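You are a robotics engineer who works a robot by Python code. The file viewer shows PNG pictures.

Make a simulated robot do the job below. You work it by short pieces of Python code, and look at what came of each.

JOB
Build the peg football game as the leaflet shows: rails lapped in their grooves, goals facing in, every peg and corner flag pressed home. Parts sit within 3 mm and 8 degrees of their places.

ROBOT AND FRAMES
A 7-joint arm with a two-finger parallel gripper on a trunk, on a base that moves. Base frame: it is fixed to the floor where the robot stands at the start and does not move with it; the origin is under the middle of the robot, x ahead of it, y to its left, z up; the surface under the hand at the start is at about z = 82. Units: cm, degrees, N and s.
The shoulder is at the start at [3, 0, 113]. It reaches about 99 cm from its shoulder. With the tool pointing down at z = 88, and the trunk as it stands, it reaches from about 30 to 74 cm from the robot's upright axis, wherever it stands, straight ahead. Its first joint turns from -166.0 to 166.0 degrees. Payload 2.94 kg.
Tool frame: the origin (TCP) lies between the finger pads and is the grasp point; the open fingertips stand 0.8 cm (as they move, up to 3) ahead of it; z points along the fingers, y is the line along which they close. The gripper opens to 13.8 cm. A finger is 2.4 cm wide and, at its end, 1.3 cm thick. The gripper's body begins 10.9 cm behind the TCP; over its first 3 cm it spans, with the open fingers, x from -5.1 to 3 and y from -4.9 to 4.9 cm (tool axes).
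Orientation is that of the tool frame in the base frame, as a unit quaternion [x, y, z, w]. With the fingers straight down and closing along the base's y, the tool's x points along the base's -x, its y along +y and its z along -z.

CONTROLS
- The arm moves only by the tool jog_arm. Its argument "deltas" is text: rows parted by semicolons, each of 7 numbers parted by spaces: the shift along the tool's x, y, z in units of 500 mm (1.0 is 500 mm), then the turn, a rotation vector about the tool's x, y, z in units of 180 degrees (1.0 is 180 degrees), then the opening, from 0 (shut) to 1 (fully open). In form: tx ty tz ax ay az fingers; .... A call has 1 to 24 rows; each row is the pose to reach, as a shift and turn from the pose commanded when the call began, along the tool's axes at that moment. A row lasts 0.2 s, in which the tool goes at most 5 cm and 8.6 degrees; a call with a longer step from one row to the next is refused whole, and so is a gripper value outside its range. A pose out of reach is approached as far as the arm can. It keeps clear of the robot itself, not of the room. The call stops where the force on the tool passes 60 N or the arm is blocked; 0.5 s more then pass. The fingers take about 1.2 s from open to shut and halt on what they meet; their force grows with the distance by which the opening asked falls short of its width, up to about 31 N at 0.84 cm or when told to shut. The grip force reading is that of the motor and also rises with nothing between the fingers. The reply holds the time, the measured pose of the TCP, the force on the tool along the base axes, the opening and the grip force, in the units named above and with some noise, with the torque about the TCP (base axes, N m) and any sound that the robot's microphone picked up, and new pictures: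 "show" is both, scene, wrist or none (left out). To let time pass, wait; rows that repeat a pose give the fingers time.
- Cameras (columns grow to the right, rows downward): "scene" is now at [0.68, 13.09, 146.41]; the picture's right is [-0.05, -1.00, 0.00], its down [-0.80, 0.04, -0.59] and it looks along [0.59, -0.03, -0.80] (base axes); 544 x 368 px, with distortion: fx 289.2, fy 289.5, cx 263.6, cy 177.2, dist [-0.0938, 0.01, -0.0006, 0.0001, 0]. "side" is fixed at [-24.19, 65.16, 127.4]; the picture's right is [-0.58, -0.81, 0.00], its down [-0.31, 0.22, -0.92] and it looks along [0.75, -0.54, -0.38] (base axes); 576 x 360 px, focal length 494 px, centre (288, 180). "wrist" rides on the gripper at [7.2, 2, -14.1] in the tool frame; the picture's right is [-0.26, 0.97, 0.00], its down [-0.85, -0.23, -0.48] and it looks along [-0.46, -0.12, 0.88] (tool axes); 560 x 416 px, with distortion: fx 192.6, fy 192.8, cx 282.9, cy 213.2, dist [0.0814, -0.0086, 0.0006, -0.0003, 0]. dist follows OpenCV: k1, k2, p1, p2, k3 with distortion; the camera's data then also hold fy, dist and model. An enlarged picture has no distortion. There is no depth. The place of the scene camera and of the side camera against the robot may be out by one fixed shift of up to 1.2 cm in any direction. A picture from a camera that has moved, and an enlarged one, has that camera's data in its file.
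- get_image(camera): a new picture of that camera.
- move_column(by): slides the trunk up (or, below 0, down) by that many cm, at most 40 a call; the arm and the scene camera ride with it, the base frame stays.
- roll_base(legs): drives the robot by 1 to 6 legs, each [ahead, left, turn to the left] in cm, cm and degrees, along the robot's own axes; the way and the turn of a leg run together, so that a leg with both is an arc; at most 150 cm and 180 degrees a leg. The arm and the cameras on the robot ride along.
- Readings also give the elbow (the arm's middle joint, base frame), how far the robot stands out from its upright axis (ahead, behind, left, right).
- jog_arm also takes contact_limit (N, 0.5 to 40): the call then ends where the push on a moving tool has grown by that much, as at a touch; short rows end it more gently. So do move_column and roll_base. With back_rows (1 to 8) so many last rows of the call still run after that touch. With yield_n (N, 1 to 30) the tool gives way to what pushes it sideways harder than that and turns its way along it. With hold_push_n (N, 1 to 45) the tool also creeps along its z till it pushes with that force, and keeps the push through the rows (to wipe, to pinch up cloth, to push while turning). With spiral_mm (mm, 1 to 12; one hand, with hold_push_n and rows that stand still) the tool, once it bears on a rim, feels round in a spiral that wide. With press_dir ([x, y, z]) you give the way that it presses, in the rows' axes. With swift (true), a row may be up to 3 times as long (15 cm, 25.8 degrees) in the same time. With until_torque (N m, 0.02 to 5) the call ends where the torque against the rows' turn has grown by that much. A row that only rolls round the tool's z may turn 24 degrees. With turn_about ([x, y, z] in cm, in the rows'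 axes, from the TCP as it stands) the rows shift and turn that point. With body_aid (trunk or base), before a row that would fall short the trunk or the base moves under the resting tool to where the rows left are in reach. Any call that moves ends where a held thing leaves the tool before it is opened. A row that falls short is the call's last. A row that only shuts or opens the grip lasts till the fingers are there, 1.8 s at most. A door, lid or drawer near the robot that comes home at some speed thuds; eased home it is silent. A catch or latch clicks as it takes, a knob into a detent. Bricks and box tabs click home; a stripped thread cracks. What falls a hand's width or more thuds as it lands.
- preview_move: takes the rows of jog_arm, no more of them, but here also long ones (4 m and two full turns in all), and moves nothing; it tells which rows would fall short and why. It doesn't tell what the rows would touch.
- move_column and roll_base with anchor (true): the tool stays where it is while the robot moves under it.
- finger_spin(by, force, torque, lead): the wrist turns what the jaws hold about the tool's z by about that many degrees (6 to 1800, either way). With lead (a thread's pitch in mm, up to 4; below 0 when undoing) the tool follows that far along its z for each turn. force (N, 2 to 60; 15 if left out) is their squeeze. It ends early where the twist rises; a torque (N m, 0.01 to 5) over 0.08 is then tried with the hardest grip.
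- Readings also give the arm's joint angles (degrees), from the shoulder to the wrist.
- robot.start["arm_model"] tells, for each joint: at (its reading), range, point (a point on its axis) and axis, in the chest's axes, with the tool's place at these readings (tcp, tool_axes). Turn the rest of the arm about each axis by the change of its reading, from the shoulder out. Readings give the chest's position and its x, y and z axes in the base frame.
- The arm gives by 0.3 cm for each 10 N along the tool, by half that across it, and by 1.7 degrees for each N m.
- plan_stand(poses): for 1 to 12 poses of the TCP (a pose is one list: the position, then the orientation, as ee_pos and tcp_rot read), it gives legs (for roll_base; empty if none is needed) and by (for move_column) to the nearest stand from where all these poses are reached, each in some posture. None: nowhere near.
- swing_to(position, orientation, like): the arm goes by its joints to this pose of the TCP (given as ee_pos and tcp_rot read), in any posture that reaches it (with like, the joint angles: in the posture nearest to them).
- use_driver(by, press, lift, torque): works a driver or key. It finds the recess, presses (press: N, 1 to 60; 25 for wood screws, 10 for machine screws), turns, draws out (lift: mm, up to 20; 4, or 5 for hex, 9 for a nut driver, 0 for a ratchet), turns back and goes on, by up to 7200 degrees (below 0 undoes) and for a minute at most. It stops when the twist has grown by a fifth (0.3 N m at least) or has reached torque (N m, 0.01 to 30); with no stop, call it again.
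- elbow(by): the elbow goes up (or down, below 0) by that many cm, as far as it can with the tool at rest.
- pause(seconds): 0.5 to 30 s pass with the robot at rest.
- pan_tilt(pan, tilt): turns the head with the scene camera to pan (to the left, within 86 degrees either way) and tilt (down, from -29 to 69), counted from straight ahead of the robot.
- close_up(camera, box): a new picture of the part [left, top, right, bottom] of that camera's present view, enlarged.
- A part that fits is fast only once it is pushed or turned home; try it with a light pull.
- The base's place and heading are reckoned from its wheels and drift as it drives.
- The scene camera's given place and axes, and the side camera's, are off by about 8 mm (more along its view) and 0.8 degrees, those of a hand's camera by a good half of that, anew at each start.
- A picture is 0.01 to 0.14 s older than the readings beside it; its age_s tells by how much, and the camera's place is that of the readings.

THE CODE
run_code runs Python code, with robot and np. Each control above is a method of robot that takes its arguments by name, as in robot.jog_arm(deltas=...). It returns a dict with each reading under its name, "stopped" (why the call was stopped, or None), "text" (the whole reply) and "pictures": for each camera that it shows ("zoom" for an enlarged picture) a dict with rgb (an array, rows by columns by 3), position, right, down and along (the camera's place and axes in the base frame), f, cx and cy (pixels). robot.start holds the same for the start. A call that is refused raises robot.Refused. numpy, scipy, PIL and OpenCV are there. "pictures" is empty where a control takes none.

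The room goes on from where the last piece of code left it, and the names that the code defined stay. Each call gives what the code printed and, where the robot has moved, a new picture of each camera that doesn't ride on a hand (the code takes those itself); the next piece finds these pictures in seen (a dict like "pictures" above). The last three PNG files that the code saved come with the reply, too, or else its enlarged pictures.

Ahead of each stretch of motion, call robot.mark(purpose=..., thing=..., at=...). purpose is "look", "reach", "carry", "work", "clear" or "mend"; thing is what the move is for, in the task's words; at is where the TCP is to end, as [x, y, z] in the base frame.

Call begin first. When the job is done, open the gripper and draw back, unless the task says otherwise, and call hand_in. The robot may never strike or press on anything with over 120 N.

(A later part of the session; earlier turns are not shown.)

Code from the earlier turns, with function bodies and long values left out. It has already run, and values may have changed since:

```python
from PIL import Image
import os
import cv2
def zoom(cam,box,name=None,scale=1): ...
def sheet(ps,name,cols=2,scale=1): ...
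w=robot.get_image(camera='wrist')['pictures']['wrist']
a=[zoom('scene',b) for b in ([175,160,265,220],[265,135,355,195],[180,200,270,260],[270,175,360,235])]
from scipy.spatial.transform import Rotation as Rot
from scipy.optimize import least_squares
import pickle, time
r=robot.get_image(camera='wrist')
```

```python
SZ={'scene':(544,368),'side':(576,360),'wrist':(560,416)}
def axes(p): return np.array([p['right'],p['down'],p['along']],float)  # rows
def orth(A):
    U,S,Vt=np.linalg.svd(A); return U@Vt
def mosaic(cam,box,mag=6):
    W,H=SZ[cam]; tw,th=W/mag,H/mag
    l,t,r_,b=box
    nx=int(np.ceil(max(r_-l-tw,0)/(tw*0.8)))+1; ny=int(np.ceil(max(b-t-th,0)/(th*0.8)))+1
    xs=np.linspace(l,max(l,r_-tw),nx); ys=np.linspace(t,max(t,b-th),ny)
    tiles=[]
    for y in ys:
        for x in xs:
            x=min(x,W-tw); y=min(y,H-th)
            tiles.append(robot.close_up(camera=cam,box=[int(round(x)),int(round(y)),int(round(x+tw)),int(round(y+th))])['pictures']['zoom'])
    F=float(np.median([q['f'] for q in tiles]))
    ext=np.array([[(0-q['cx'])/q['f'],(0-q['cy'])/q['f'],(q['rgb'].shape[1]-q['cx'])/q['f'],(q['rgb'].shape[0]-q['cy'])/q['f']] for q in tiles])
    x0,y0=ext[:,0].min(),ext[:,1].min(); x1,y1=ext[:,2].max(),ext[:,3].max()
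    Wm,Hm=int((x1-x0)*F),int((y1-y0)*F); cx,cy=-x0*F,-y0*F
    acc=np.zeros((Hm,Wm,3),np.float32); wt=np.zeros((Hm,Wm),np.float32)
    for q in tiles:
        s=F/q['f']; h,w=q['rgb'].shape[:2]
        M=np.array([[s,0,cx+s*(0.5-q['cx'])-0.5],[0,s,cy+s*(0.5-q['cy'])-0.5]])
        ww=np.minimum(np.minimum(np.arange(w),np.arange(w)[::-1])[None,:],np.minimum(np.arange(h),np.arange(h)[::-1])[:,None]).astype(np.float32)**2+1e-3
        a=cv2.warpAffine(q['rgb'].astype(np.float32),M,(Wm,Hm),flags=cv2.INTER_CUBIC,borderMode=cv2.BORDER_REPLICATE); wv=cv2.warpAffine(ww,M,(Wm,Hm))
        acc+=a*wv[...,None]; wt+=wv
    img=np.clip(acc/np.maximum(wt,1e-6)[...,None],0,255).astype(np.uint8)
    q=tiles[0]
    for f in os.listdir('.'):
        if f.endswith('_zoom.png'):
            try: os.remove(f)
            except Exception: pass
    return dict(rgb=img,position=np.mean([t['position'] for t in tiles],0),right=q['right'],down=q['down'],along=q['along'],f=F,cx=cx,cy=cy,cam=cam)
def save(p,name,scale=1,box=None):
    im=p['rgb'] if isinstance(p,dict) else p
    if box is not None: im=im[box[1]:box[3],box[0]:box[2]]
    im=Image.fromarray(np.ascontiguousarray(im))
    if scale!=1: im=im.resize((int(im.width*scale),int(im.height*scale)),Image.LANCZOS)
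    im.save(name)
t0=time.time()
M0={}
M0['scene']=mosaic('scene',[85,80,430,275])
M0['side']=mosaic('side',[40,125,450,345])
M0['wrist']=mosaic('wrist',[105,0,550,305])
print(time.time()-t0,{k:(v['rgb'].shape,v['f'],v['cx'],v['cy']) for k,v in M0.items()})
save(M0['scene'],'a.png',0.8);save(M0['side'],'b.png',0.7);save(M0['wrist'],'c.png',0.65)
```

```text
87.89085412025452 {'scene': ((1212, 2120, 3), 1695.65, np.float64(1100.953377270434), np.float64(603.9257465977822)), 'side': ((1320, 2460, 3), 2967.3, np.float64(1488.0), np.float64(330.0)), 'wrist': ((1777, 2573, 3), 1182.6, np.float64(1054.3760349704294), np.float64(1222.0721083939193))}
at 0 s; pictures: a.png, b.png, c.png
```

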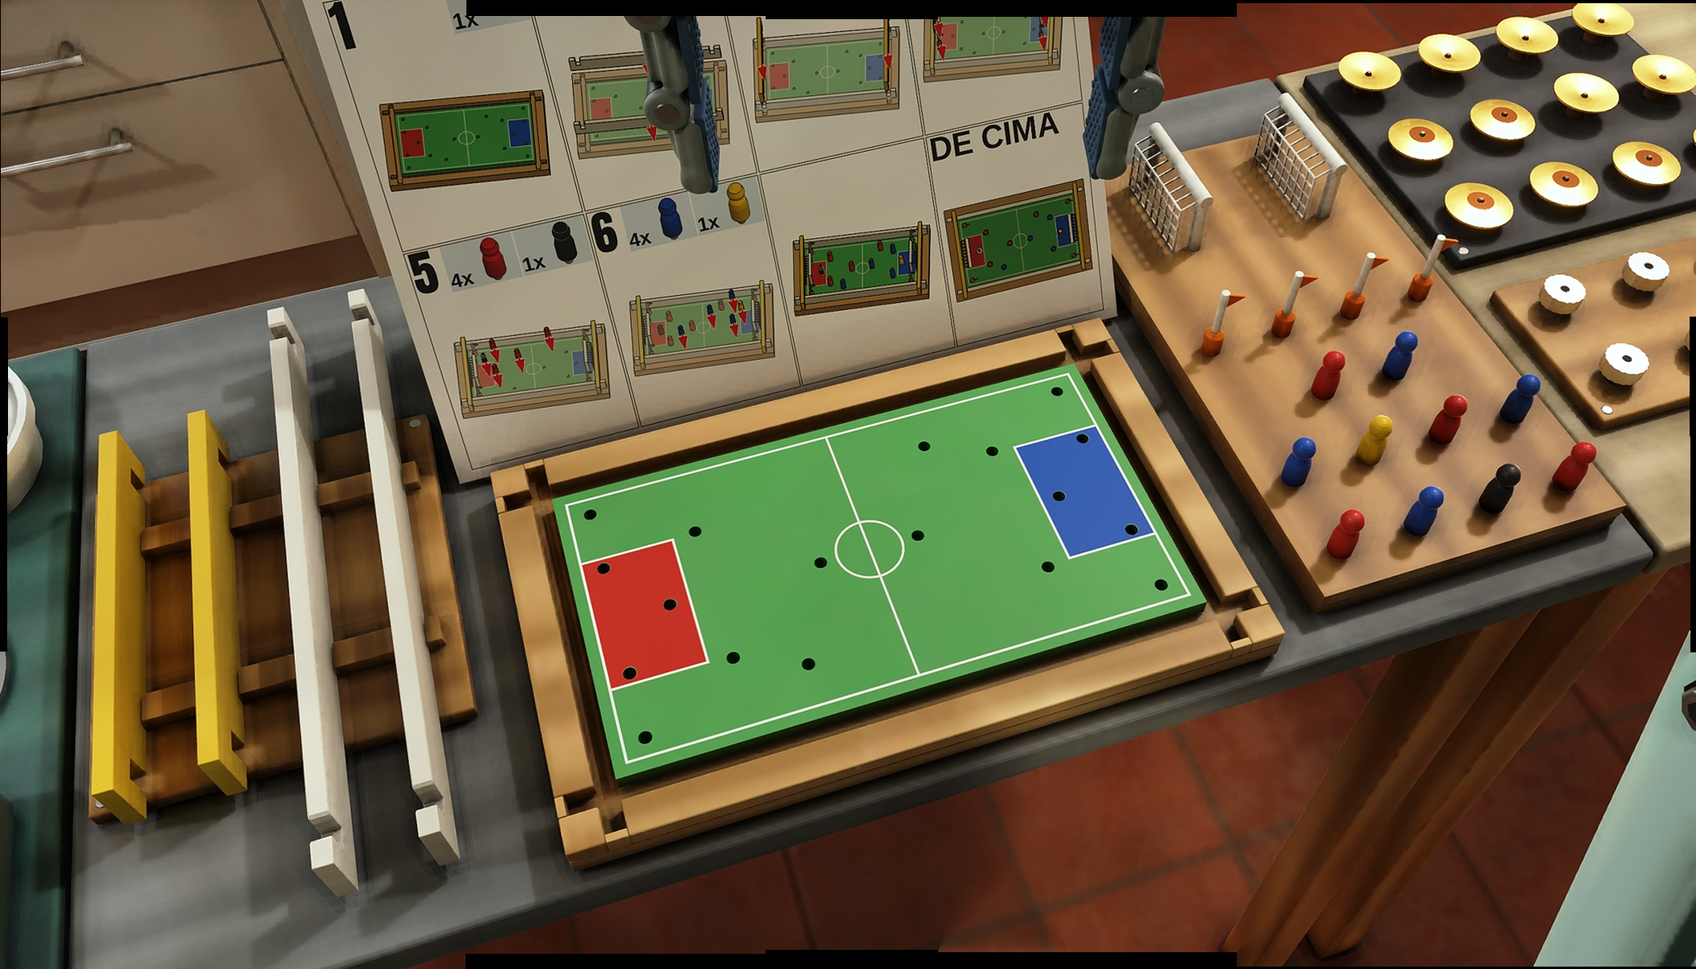

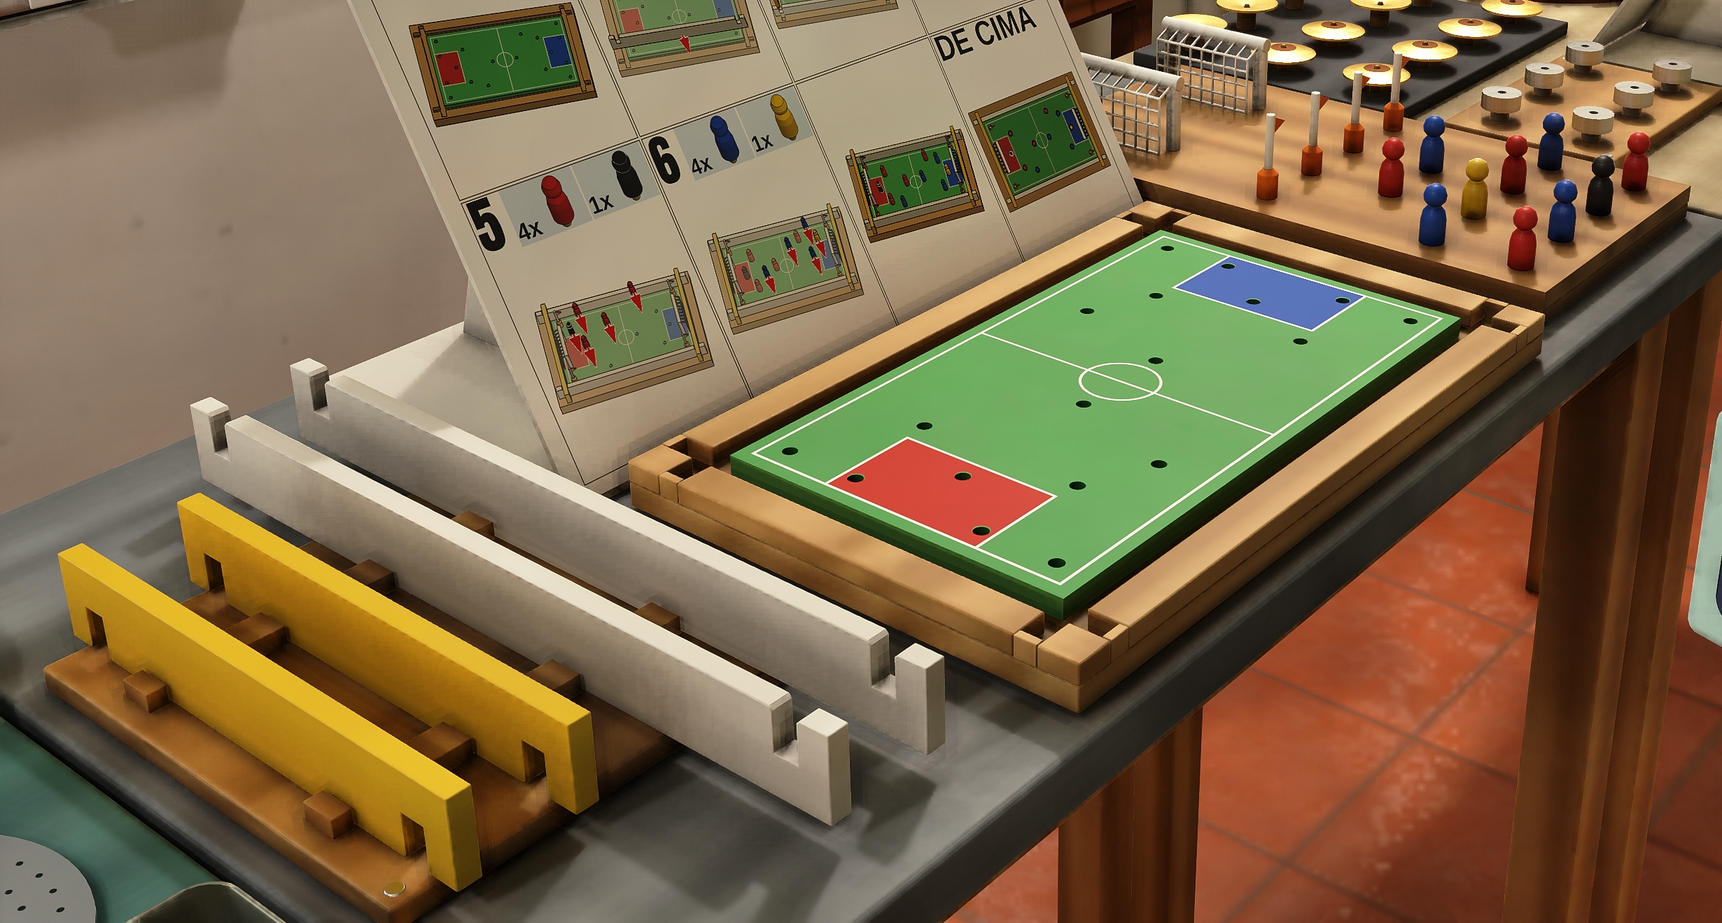

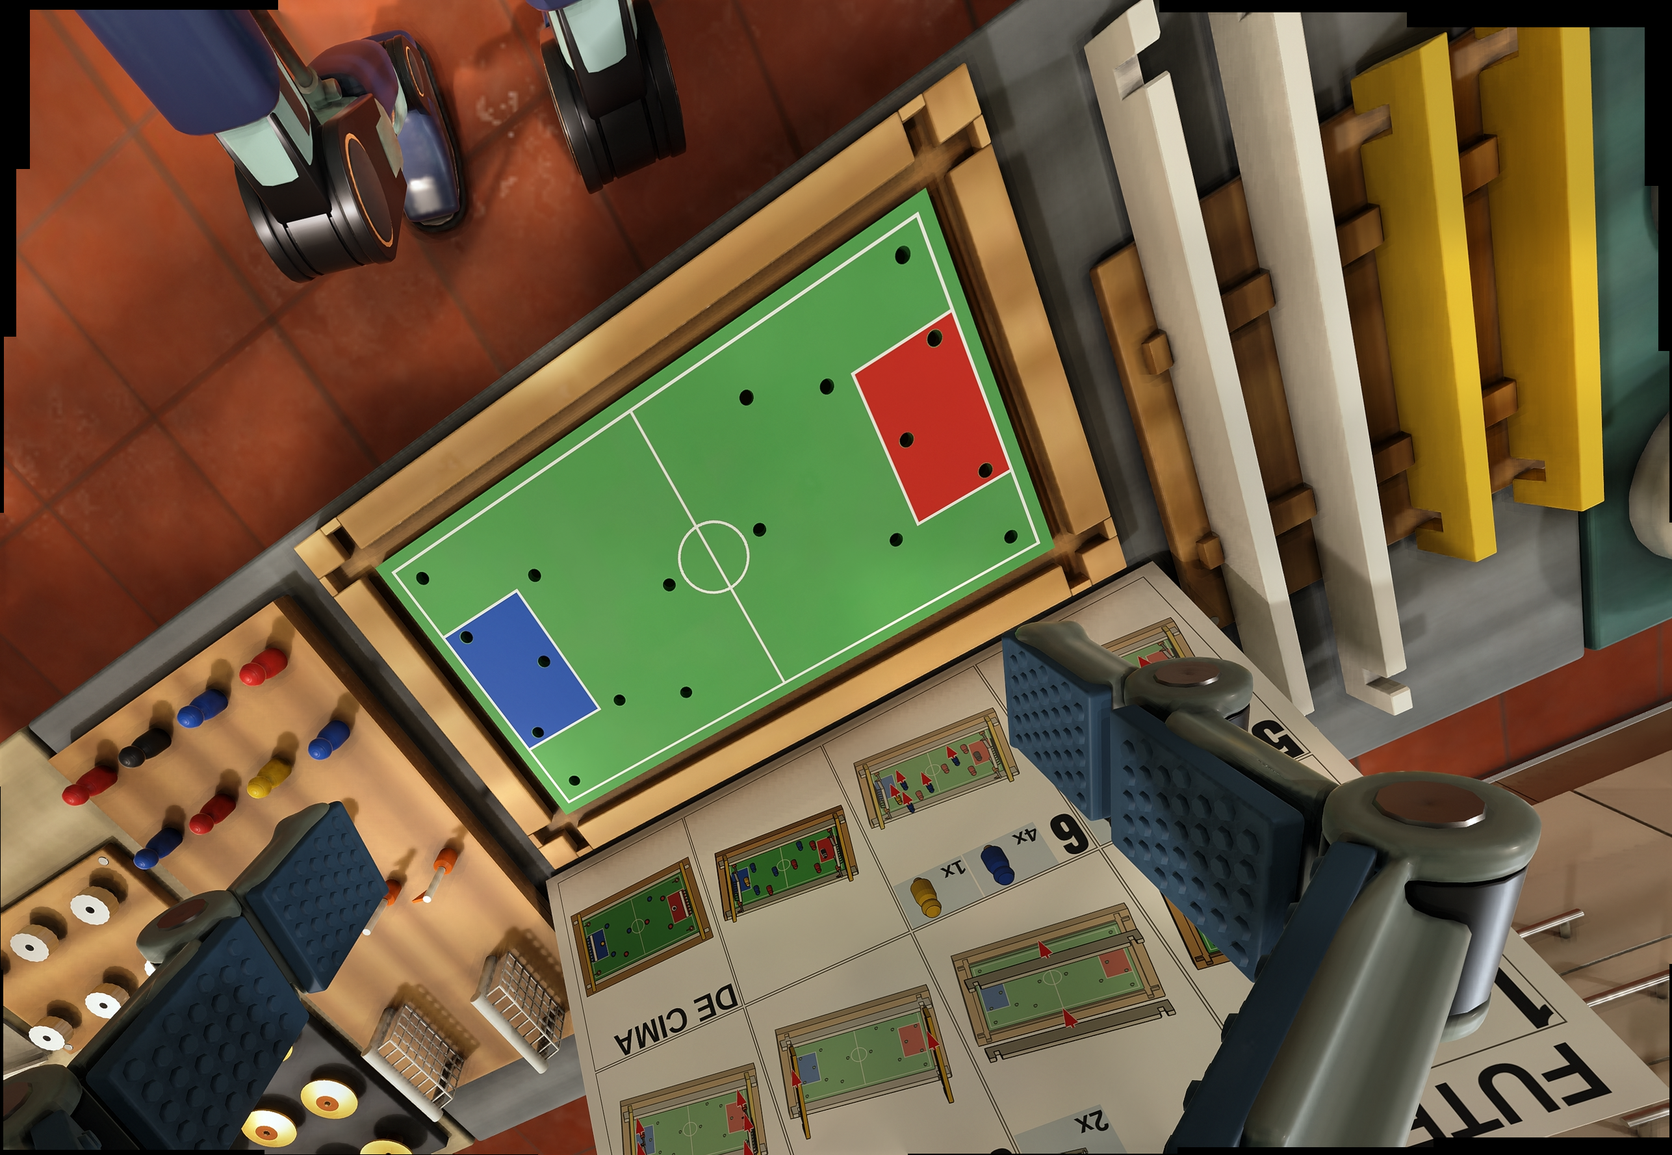

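```python
names=['fFL','fNL','fFR','fNR','gLF','gLN','gRF','gRN','kL','kR','r1','r2','r3','r4','b1','b2','b3','b4']
# F far, N near, L red end, R blue end
approx={'scene':(0.8,dict(fFL=(590,514),fNL=(645,737),fFR=(1057,391),fNR=(1161,584),gLF=(603,568),gLN=(629,673),gRF=(1082,438),gRN=(1131,529),kL=(669,604),kR=(1059,496),r1=(695,531),r2=(733,657),r3=(820,562),r4=(923,446),b1=(1048,566),b2=(992,451),b3=(917,535),b4=(808,664))),
'side':(0.7,dict(fFL=(790,451),fNL=(1056,562),fFR=(1167,248),fNR=(1410,321),gLF=(855,478),gLN=(981,530),gRF=(1227,266),gRN=(1342,300),kL=(962,476),kR=(1253,301),r1=(924,426),r2=(1077,485),r3=(1083,404),r4=(1087,311),b1=(1300,341),b2=(1156,295),b3=(1155,360),b4=(1159,464))),
'wrist':(0.65,dict(fFL=(1010,536),fNL=(902,255),fFR=(574,780),fNR=(422,578),gLF=(985,470),gLN=(934,338),gRF=(538,732),gRN=(466,637),kL=(906,439),kR=(544,661),r1=(896,539),r2=(826,386),r3=(759,529),r4=(686,692),b1=(534,575),b2=(619,700),b3=(669,584),b4=(746,397)))}
def hole_center(img,uv,rad=22,dbg=None):
    u,v=int(uv[0]),int(uv[1]); rad=int(rad)
    if u-rad<0 or v-rad<0 or u+rad>=img.shape[1] or v+rad>=img.shape[0]: return None
    a=img[v-rad:v+rad+1,u-rad:u+rad+1].astype(np.float32)
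    g=a.max(2)
    up=4
    g=cv2.resize(g,None,fx=up,fy=up,interpolation=cv2.INTER_CUBIC)
    bg=np.median(np.r_[g[0],g[-1],g[:,0],g[:,-1]])
    lo=np.percentile(g,2)
    if lo>0.5*bg: return None
    m=(g<lo+0.62*(bg-lo)).astype(np.uint8)
    n,lab,st,ce=cv2.connectedComponentsWithStats(m)
    if n<2: return None
    c=g.shape[0]/2
    k=1+np.argmax([st[i,4]/(1+(np.hypot(*(ce[i]-c))/(c*0.4))**4) for i in range(1,n)])
    if st[k,0]==0 or st[k,1]==0 or st[k,0]+st[k,2]>=g.shape[1] or st[k,1]+st[k,3]>=g.shape[0]: return None
    cs,_=cv2.findContours((lab==k).astype(np.uint8),cv2.RETR_EXTERNAL,cv2.CHAIN_APPROX_NONE)
    cn=max(cs,key=len)
    if len(cn)<10: return None
    (ex,ey),(ea,eb),ang=cv2.fitEllipse(cn)
    pts=cn[:,0,:].astype(float)-[ex,ey]; th=np.radians(ang)
    xr=pts@[np.cos(th),np.sin(th)]; yr=pts@[-np.sin(th),np.cos(th)]
    res=np.std(np.hypot(xr/(ea/2),yr/(eb/2)))
    return np.array([u-rad+(ex+0.5)/up,v-rad+(ey+0.5)/up]),(ea/up,eb/up,res)
obs0={}
for cam,(s,d) in approx.items():
    obs0[cam]={}
    for n,uv in d.items():
        h=hole_center(M0[cam]['rgb'],np.array(uv)/s,20)
        if h is None: print(cam,n,'none'); continue
        obs0[cam][n]=h[0]
        print(cam,n,np.round(h[0],1),np.round(h[1],3))
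def ray(p,uv):
    d=np.array([(uv[0]-p['cx'])/p['f'],(uv[1]-p['cy'])/p['f'],1.0])@orth(axes(p)); return np.array(p['position'],float),d/np.linalg.norm(d)
def proj(p,X):
    c=(np.asarray(X,float)-p['position'])@orth(axes(p)).T
    return np.stack([p['cx']+p['f']*c[...,0]/c[...,2],p['cy']+p['f']*c[...,1]/c[...,2]],-1)
def tri(rays):
    A=np.zeros((3,3));b=np.zeros(3)
    for o,d in rays:
        P=np.eye(3)-np.outer(d,d);A+=P;b+=P@o
    X=np.linalg.solve(A,b)
    return X,[float(np.linalg.norm((np.eye(3)-np.outer(d,d))@(X-o))) for o,d in rays]
def onz(p,uv,z):
    o,d=ray(p,uv); return o+d*(z-o[2])/d[2]
for n in names:
    X,e=tri([ray(M0[c],obs0[c][n]) for c in obs0 if n in obs0[c]])
    print(n,np.round(X,2),np.round(e,2))
```

```text
scene fFL [737.8 643.8] [1.2419e+01 1.5808e+01 1.2000e-02]
scene fNL [806.6 922.6] [1.5526e+01 1.7764e+01 1.0000e-02]
scene fFR [1321.4  489.8] [1.1003e+01 1.4633e+01 1.2000e-02]
scene fNR [1451.5  731.6] [1.3535e+01 1.6493e+01 1.1000e-02]
scene gLF [754.6 711.2] [1.3128e+01 1.6352e+01 1.2000e-02]
scene gLN [787.1 842.3] [1.4752e+01 1.7387e+01 1.0000e-02]
scene gRF [1353.2  548.6] [1.1580e+01 1.5075e+01 1.5000e-02]
scene gRN [1414.5  662.5] [1.2805e+01 1.6089e+01 1.4000e-02]
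scene kL [837.4 756.2] [1.3609e+01 1.6605e+01 1.1000e-02]
scene kR [1323.8  620.6] [1.2217e+01 1.5695e+01 1.3000e-02]
scene r1 [869.  664.9] [1.2792e+01 1.5677e+01 1.1000e-02]
scene r2 [916.5 822.9] [1.4687e+01 1.6703e+01 1.1000e-02]
scene r3 [1025.8  703.9] [1.3360e+01 1.5899e+01 1.2000e-02]
scene r4 [1155.2  558.2] [1.1845e+01 1.4819e+01 1.2000e-02]
scene b1 [1310.1  709.2] [1.3322e+01 1.6103e+01 1.1000e-02]
scene b2 [1240.3  564.5] [1.1906e+01 1.4989e+01 1.1000e-02]
scene b3 [1147.3  670. ] [1.3011e+01 1.5658e+01 1.2000e-02]
scene b4 [1010.7  830.7] [1.4897e+01 1.6737e+01 1.1000e-02]
side fFL [1128.6  645.3] [1.0969e+01 2.3195e+01 1.8000e-02]
side fNL [1509.6  805.1] [1.3589e+01 2.5406e+01 1.3000e-02]
side fFR [1667.8  355.3] [ 7.106 18.655  0.028]
side fNR [2015.   459.3] [ 8.399 20.448  0.025]
side gLF [1222.4  684.1] [1.1237e+01 2.3988e+01 1.9000e-02]
side gLN [1401.9  759.5] [1.2428e+01 2.5149e+01 1.9000e-02]
side gRF [1754.5  380.9] [ 7.019 19.139  0.035]
side gRN [1918.2  430. ] [ 7.652 20.061  0.024]
side kL [1375.4  681.5] [1.1083e+01 2.3698e+01 1.7000e-02]
side kR [1790.4  431.7] [ 7.368 20.19   0.032]
side r1 [1320.7  609.3] [1.0563e+01 2.2567e+01 2.0000e-02]
side r2 [1539.2  694.6] [1.1696e+01 2.3776e+01 1.8000e-02]
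side r3 [1548.  578.] [9.9940e+00 2.2116e+01 1.9000e-02]
side r4 [1553.2  444.9] [ 8.135 20.252  0.026]
side b1 [1857.8  488.3] [ 8.738 20.831  0.025]
side b2 [1651.6  423. ] [ 7.968 19.745  0.021]
side b3 [1651.   515.8] [ 9.29  21.112  0.023]
side b4 [1655.8  663.8] [1.1385e+01 2.3238e+01 1.9000e-02]
wrist fFL [1555.7  825.8] [1.8393e+01 2.2469e+01 8.0000e-03]
wrist fNL [1389.3  392.5] [2.2923e+01 2.8781e+01 7.0000e-03]
wrist fFR [ 884.1 1201. ] [1.5073e+01 1.7440e+01 1.1000e-02]
wrist fNR [650.5 889.9] [1.8160e+01 2.1395e+01 9.0000e-03]
wrist gLF [1516.6  723.8] [1.981e+01 2.403e+01 8.000e-03]
wrist gLN [1438.4  520.5] [2.2213e+01 2.7226e+01 8.0000e-03]
wrist gRF [ 828.1 1126.8] [1.5914e+01 1.8208e+01 1.0000e-02]
wrist gRN [718.3 980.3] [1.7477e+01 2.0046e+01 1.1000e-02]
wrist kL [1395.3  676.8] [2.0442e+01 2.4211e+01 9.0000e-03]
wrist kR [ 837.4 1017.7] [1.7383e+01 1.9227e+01 1.0000e-02]
wrist r1 [1379.2  830.5] [1.9026e+01 2.1651e+01 9.0000e-03]
wrist r2 [1272.6  594.7] [2.1461e+01 2.4841e+01 8.0000e-03]
wrist r3 [1168.9  815.1] [1.9924e+01 2.1222e+01 9.0000e-03]
wrist r4 [1056.  1065.2] [1.7281e+01 1.8213e+01 1.0000e-02]
wrist b1 [822.7 885.3] [1.8860e+01 2.0774e+01 9.0000e-03]
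wrist b2 [ 953.5 1077.2] [1.6932e+01 1.8196e+01 1.0000e-02]
wrist b3 [1030.   899.8] [1.9416e+01 1.9784e+01 9.0000e-03]
wrist b4 [1148.8  611.7] [2.1628e+01 2.4325e+01 9.0000e-03]
fFL [46.13 27.82 84.03] [0.85 0.48 0.39]
fNL [32.1  23.86 84.05] [0.77 0.44 0.38]
fFR [54.17  0.3  83.88] [0.92 0.66 0.28]
fNR [40.03 -3.66 83.94] [0.85 0.66 0.22]
gLF [42.42 26.77 84.05] [0.83 0.47 0.39]
gLN [35.81 24.9  84.05] [0.79 0.45 0.39]
gRF [50.44 -0.75 83.9 ] [0.9  0.66 0.26]
gRN [43.76 -2.62 83.93] [0.86 0.66 0.24]
kL [39.93 23.02 84.05] [0.82 0.47 0.38]
kR [46.27  1.17 83.93] [0.87 0.63 0.27]
r1 [44.7  21.86 84.02] [0.85 0.5  0.37]
r2 [36.5  19.54 84.03] [0.8  0.48 0.37]
r3 [42.29 14.86 84.  ] [0.84 0.53 0.35]
r4 [50.24  8.65 83.95] [0.88 0.59 0.32]
b1 [41.47  2.37 83.95] [0.84 0.61 0.27]
b2 [49.71  4.68 83.92] [0.88 0.62 0.3 ]
b3 [43.87  9.4  83.97] [0.85 0.57 0.32]
b4 [35.94 15.6  84.02] [0.8  0.51 0.35]
at 0 s; pictures: none, as the robot has not moved
```

```python
np.set_printoptions(suppress=True,precision=3,linewidth=160)
def corr(p,x):
    q=dict(p); A=orth(axes(p))@Rot.from_rotvec(np.radians(x[3:6])).as_matrix().T
    q['position']=np.array(p['position'],float)+x[:3]; q['right'],q['down'],q['along']=A; return q
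cams=['scene','side','wrist']
X0=np.array([tri([ray(M0[c],obs0[c][n]) for c in cams])[0] for n in names])
sig={'scene':(0.6,0.5),'side':(0.6,0.5),'wrist':(0.25,0.28)}
def res(x):
    P=np.c_[x[19:].reshape(-1,2),np.full(18,x[18])]; r=[]
    for i,c in enumerate(cams):
        q=corr(M0[c],x[6*i:6*i+6])
        r.append(((proj(q,P)-np.array([obs0[c][n] for n in names]))/0.4).ravel())
        r.append(x[6*i:6*i+3]/sig[c][0]); r.append(x[6*i+3:6*i+6]/sig[c][1])
    return np.concatenate(r)
s=least_squares(res,np.r_[np.zeros(18),84,X0[:,:2].ravel()])
print(s.cost,s.x[:18].reshape(3,6),s.x[18])
P=np.c_[s.x[19:].reshape(-1,2),np.full(18,s.x[18])]; Hh=dict(zip(names,P))
C0={c:corr(M0[c],s.x[6*i:6*i+6]) for i,c in enumerate(cams)}
for c in cams: print(c,np.std(proj(C0[c],P)-np.array([obs0[c][n] for n in names]),0))
cen=P[:8].mean(0); u=(Hh['fFR']+Hh['fNR']-Hh['fFL']-Hh['fNL']); u/=np.linalg.norm(u); v=np.cross([0,0,1],u)
print(cen,u,v,np.degrees(np.arctan2(v[1],v[0])))
RB=np.c_[u,v,[0,0,1]]
for n in names: print(n,(Hh[n]-cen)@RB)
cov=np.linalg.inv(s.jac.T@s.jac); print(np.sqrt(np.diag(cov))[:21])
```

```text
6.129766052964837 [[ 0.457 -0.047  0.063  0.471 -0.359  0.371]
 [ 0.291  0.586  0.271 -0.099  0.329 -0.403]
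 [-0.13  -0.094 -0.058  0.311  0.245  0.192]] 84.45049695934445
scene [0.065 0.07 ]
side [0.072 0.107]
wrist [0.08  0.075]
[42.933 12.493 84.45 ] [ 0.276 -0.961  0.   ] [ 0.961  0.276 -0.   ] 15.995356737432084
fFL [-14.176   7.233   0.   ]
fNL [-14.183  -7.235   0.   ]
fFR [14.175  7.239  0.   ]
fNR [14.169 -7.242  0.   ]
gLF [-14.173   3.414   0.   ]
gLN [-14.173  -3.412   0.   ]
gRF [14.184  3.421  0.   ]
gRN [14.177 -3.417  0.   ]
kL [-11.261   0.001   0.   ]
kR [11.262  0.005  0.   ]
r1 [-8.853  4.218  0.   ]
r2 [-8.861 -4.225  0.   ]
r3 [-2.828 -0.004  0.   ]
r4 [5.223 5.833 0.   ]
b1 [ 8.836 -4.226  0.   ]
b2 [8.844 4.223 0.   ]
b3 [ 2.801 -0.003  0.   ]
b4 [-5.243 -5.834  0.   ]
[0.288 0.26  0.266 0.108 0.121 0.202 0.447 0.446 0.232 0.039 0.047 0.2   0.235 0.226 0.217 0.123 0.17  0.199 0.41  0.312 0.252]
at 0 s; pictures: none, as the robot has not moved
```

```python
def crop(p,box,scale=3,step=20,marks=None,lines=None):
    l,t,r_,b=[int(x) for x in box]
    img=p['rgb']; H,W=img.shape[:2]
    M=np.array([[scale,0,scale*(0.5-l)-0.5],[0,scale,scale*(0.5-t)-0.5]],float)
    im=cv2.warpAffine(img,M,(int((r_-l)*scale),int((b-t)*scale)),flags=cv2.INTER_CUBIC)
    if step:
        for x in range((l//step+1)*step,r_,step):
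            X=int((x-l)*scale); cv2.line(im,(X,0),(X,8),(0,255,255),1); cv2.putText(im,str(x),(X-14,20),0,0.38,(0,255,255),1,cv2.LINE_AA)
        for y in range((t//step+1)*step,b,step):
            Y=int((y-t)*scale); cv2.line(im,(0,Y),(8,Y),(0,255,255),1); cv2.putText(im,str(y),(10,Y+4),0,0.38,(0,255,255),1,cv2.LINE_AA)
    f=lambda q:tuple(int(round(z)) for z in ((np.array(q)-[l,t])*scale-0.5)*16)
    for m in (marks if marks is not None else []):
        cv2.circle(im,f(m),3*16,(255,0,255),1,cv2.LINE_AA,4)
    for a,b_ in (lines if lines is not None else []):
        if np.abs(a).max()<2e4 and np.abs(b_).max()<2e4: cv2.line(im,f(a),f(b_),(255,0,255),1,cv2.LINE_AA,4)
    return im
def B2W(q): return cen+np.asarray(q,float)@RB.T
def W2B(X): return (np.asarray(X,float)-cen)@RB
def ortho(p,ur,vr,z,res=40):
    us=np.arange(ur[0],ur[1],1/res)+0.5/res; vs=np.arange(vr[1],vr[0],-1/res)-0.5/res
    U,V=np.meshgrid(us,vs); uv=proj(p,B2W(np.stack([U,V,np.full_like(U,z)],-1)))-0.5
    im=cv2.remap(p['rgb'],uv[...,0].astype(np.float32),uv[...,1].astype(np.float32),cv2.INTER_CUBIC)
    for x in range(int(np.ceil(ur[0])),int(np.floor(ur[1]))+1):
        X=int((x-ur[0])*res); cv2.line(im,(X,0),(X,8),(0,255,255),1); cv2.putText(im,str(x),(X-10,20),0,0.38,(0,255,255),1,cv2.LINE_AA)
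    for y in range(int(np.ceil(vr[0])),int(np.floor(vr[1]))+1):
        Y=int((vr[1]-y)*res); cv2.line(im,(0,Y),(8,Y),(0,255,255),1); cv2.putText(im,str(y),(10,Y+4),0,0.38,(0,255,255),1,cv2.LINE_AA)
    return im
def T3(**k):
    X,e=tri([ray(C0[c],uv) for c,uv in k.items()]); return W2B(X),np.round(e,2)
S=np.array
print('W1 near end top',T3(scene=S([430,826])/0.8,side=S([921,657])/0.7))
print('W1 far end top',T3(scene=S([359,296])/0.8,side=S([308,367])/0.7))
print('W2 near end top',T3(scene=S([323,853])/0.8,side=S([824,722])/0.7))
print('W2 far end top',T3(scene=S([277,316])/0.8,side=S([209,406])/0.7))
print('Y1 far',T3(scene=S([197,412])/0.8,side=S([189,497])/0.7))
print('Y1 near',T3(scene=S([208,766])/0.8,side=S([581,718])/0.7))
print('Y2 far',T3(scene=S([107,433])/0.8,side=S([70,549])/0.7))
print('Y2 near',T3(scene=S([101,794])/0.8,side=S([459,792])/0.7))
print('board corner',T3(scene=S([569,854])/0.8,side=S([1080,666])/0.7),T3(scene=S([576,870])/0.8,side=S([1080,712])/0.7))
save(ortho(C0['wrist'],(-21,21),(-14,14),0,40),'a.png')
save(ortho(C0['scene'],(-21,21),(-14,14),0,40),'b.png')
```

```text
W1 near end top (array([-24.623,  -9.479,   2.139]), array([0.09, 0.09]))
W1 far end top (array([-24.487,  26.715,   2.023]), array([0.01, 0.01]))
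W2 near end top (array([-29.411,  -9.356,   2.187]), array([0., 0.]))
W2 far end top (array([-29.4  ,  26.516,   2.127]), array([0.02, 0.02]))
Y1 far (array([-34.23 ,  20.059,   2.198]), array([0.02, 0.02]))
Y1 near (array([-34.295,  -3.172,   2.293]), array([0.06, 0.06]))
Y2 far (array([-39.125,  20.019,   2.226]), array([0., 0.]))
Y2 near (array([-39.131,  -3.09 ,   2.278]), array([0.01, 0.01]))
board corner (array([-18.942, -11.951,  -0.161]), array([0.02, 0.02])) (array([-18.978, -11.995,  -2.105]), array([0.03, 0.03]))
at 0 s; pictures: a.png, b.png
```

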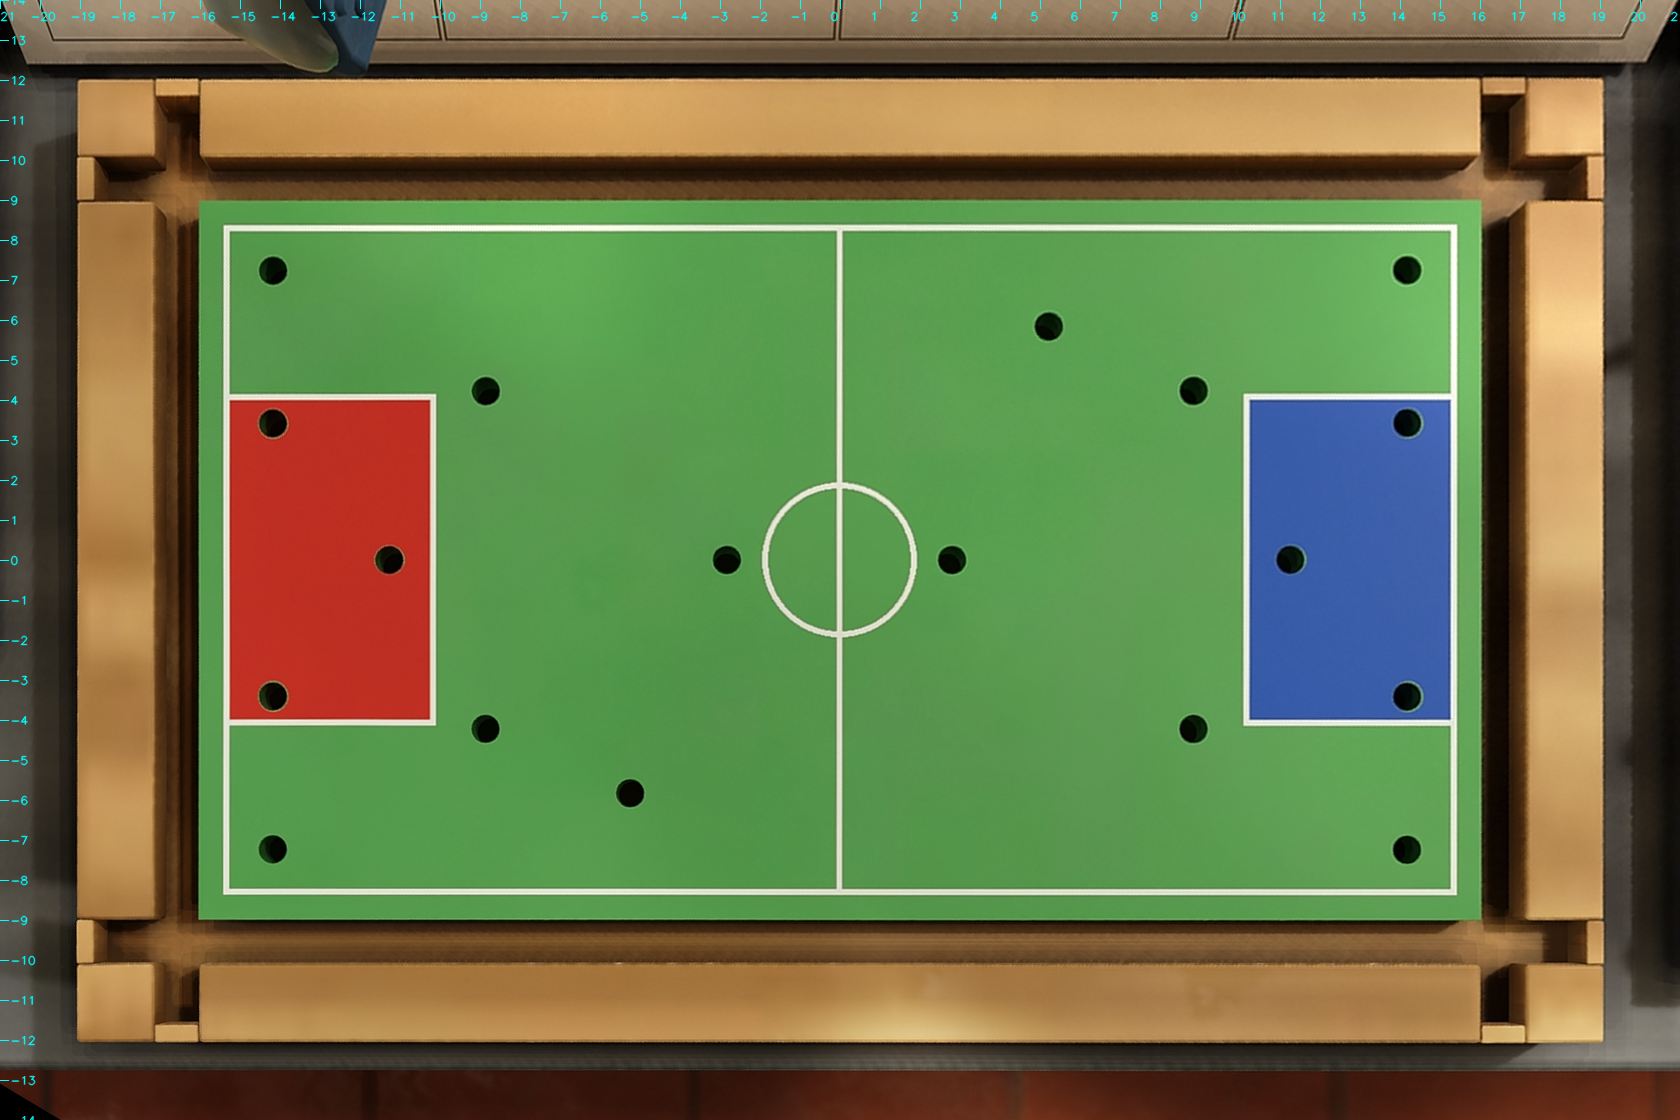

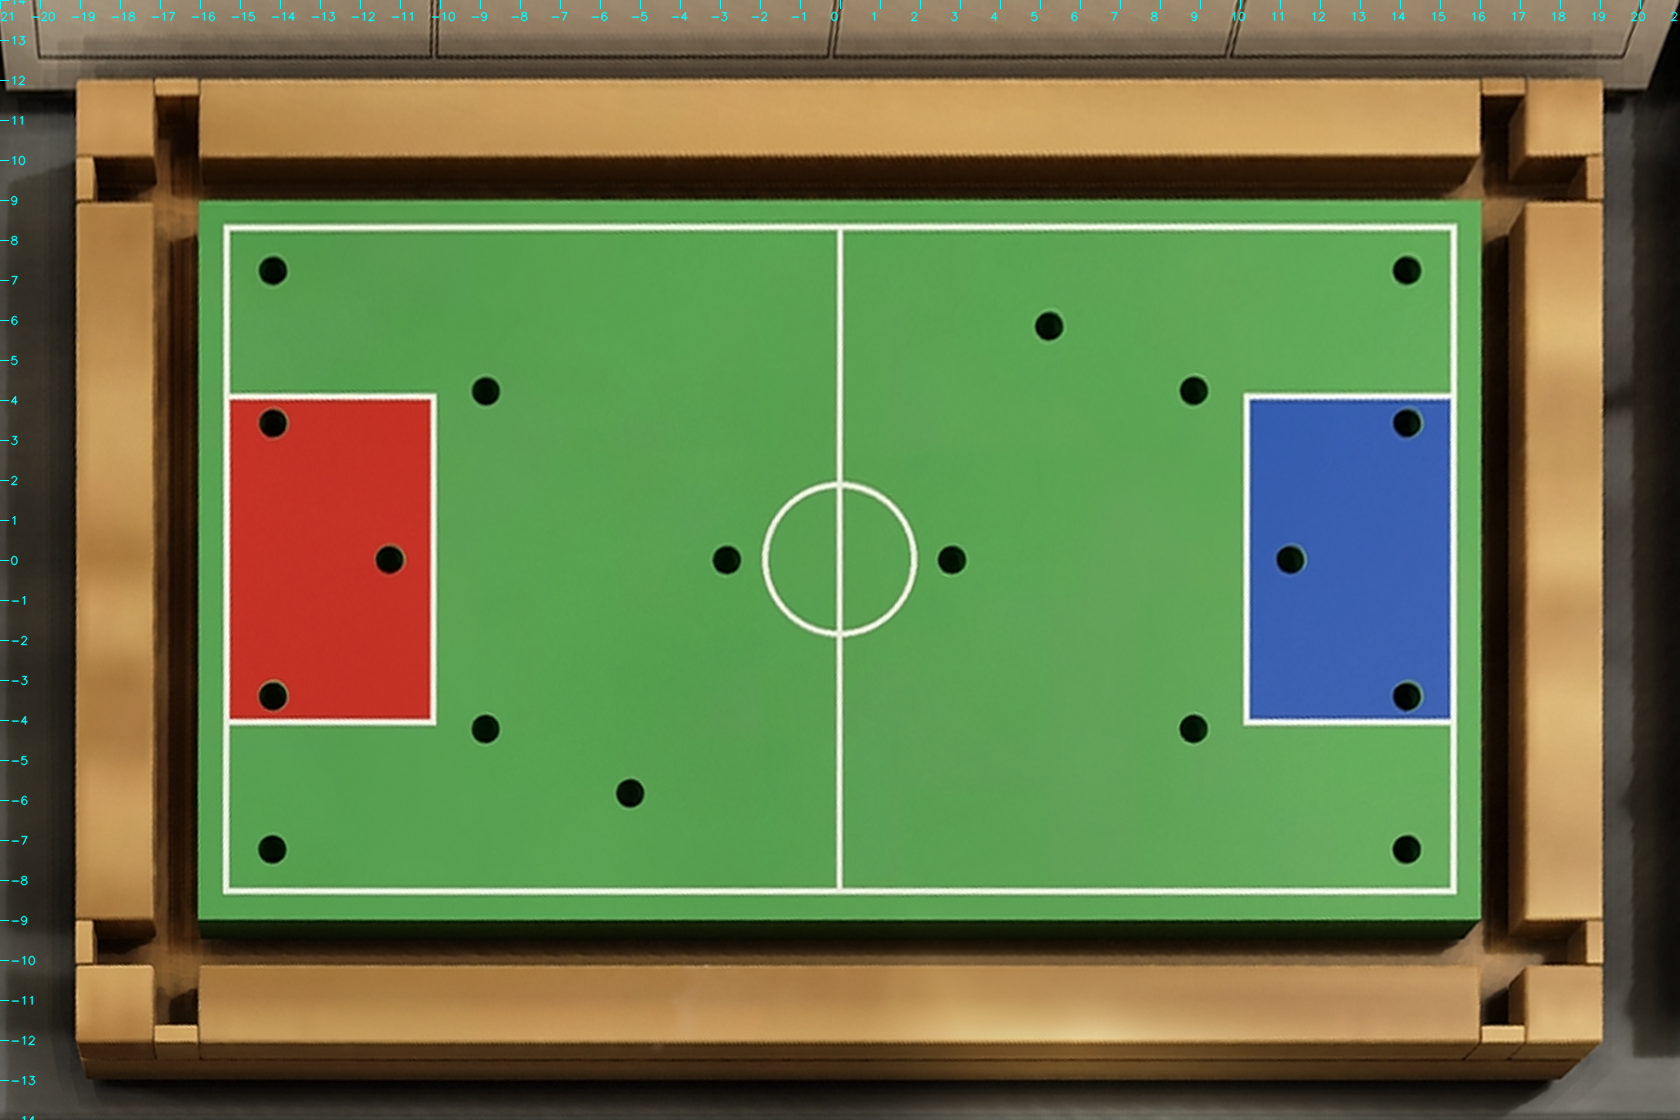

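```python
save(np.hstack([ortho(C0[c],(-41,-22),(-12,29),2.2,30) for c in cams]),'a.png')
def orthoU(p,vr,zr,uu,res=40):
    vs=np.arange(vr[0],vr[1],1/res)+0.5/res; zs=np.arange(zr[1],zr[0],-1/res)-0.5/res
    V,Z=np.meshgrid(vs,zs); uv=proj(p,B2W(np.stack([np.full_like(V,uu),V,Z],-1)))-0.5
    im=cv2.remap(p['rgb'],uv[...,0].astype(np.float32),uv[...,1].astype(np.float32),cv2.INTER_CUBIC)
    for x in range(int(np.ceil(vr[0])),int(np.floor(vr[1]))+1):
        X=int((x-vr[0])*res); cv2.line(im,(X,0),(X,8),(0,255,255),1); cv2.putText(im,str(x),(X-10,20),0,0.38,(0,255,255),1,cv2.LINE_AA)
    for y in range(int(np.ceil(zr[0])),int(np.floor(zr[1]))+1):
        Y=int((zr[1]-y)*res); cv2.line(im,(0,Y),(8,Y),(0,255,255),1); cv2.putText(im,str(y),(10,Y+4),0,0.38,(0,255,255),1,cv2.LINE_AA)
    return im
save(np.vstack([orthoU(C0['side'],(-12,29),(-3,4),uu,40) for uu in (-25.05,-29.9,-34.75,-39.62)]),'b.png')
save(np.hstack([crop(C0['scene'],[1380,100,2050,780],1.3,50),crop(C0['side'],[1540,0,2440,680],1.0,50)[:680].repeat(1,0)[np.clip(np.arange(884),0,679)]]),'c.png')
print('leaflet BL',T3(scene=S([462,483])/0.8,side=S([597,497])/0.7))
print('leaflet mid-left line',T3(scene=S([402,251])/0.8,side=S([460,201])/0.7))
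print('leaflet line',T3(scene=S([1083,103])/0.8,wrist=S([597,1072])/0.65))
```

```text
leaflet BL (array([-20.772,  12.373,  -0.958]), array([0.19, 0.19]))
leaflet mid-left line (array([-20.199,  20.288,  10.237]), array([0.04, 0.04]))
leaflet line (array([20.587, 20.849,  9.521]), array([0.02, 0.02]))
at 0 s; pictures: a.png, b.png, c.png
```

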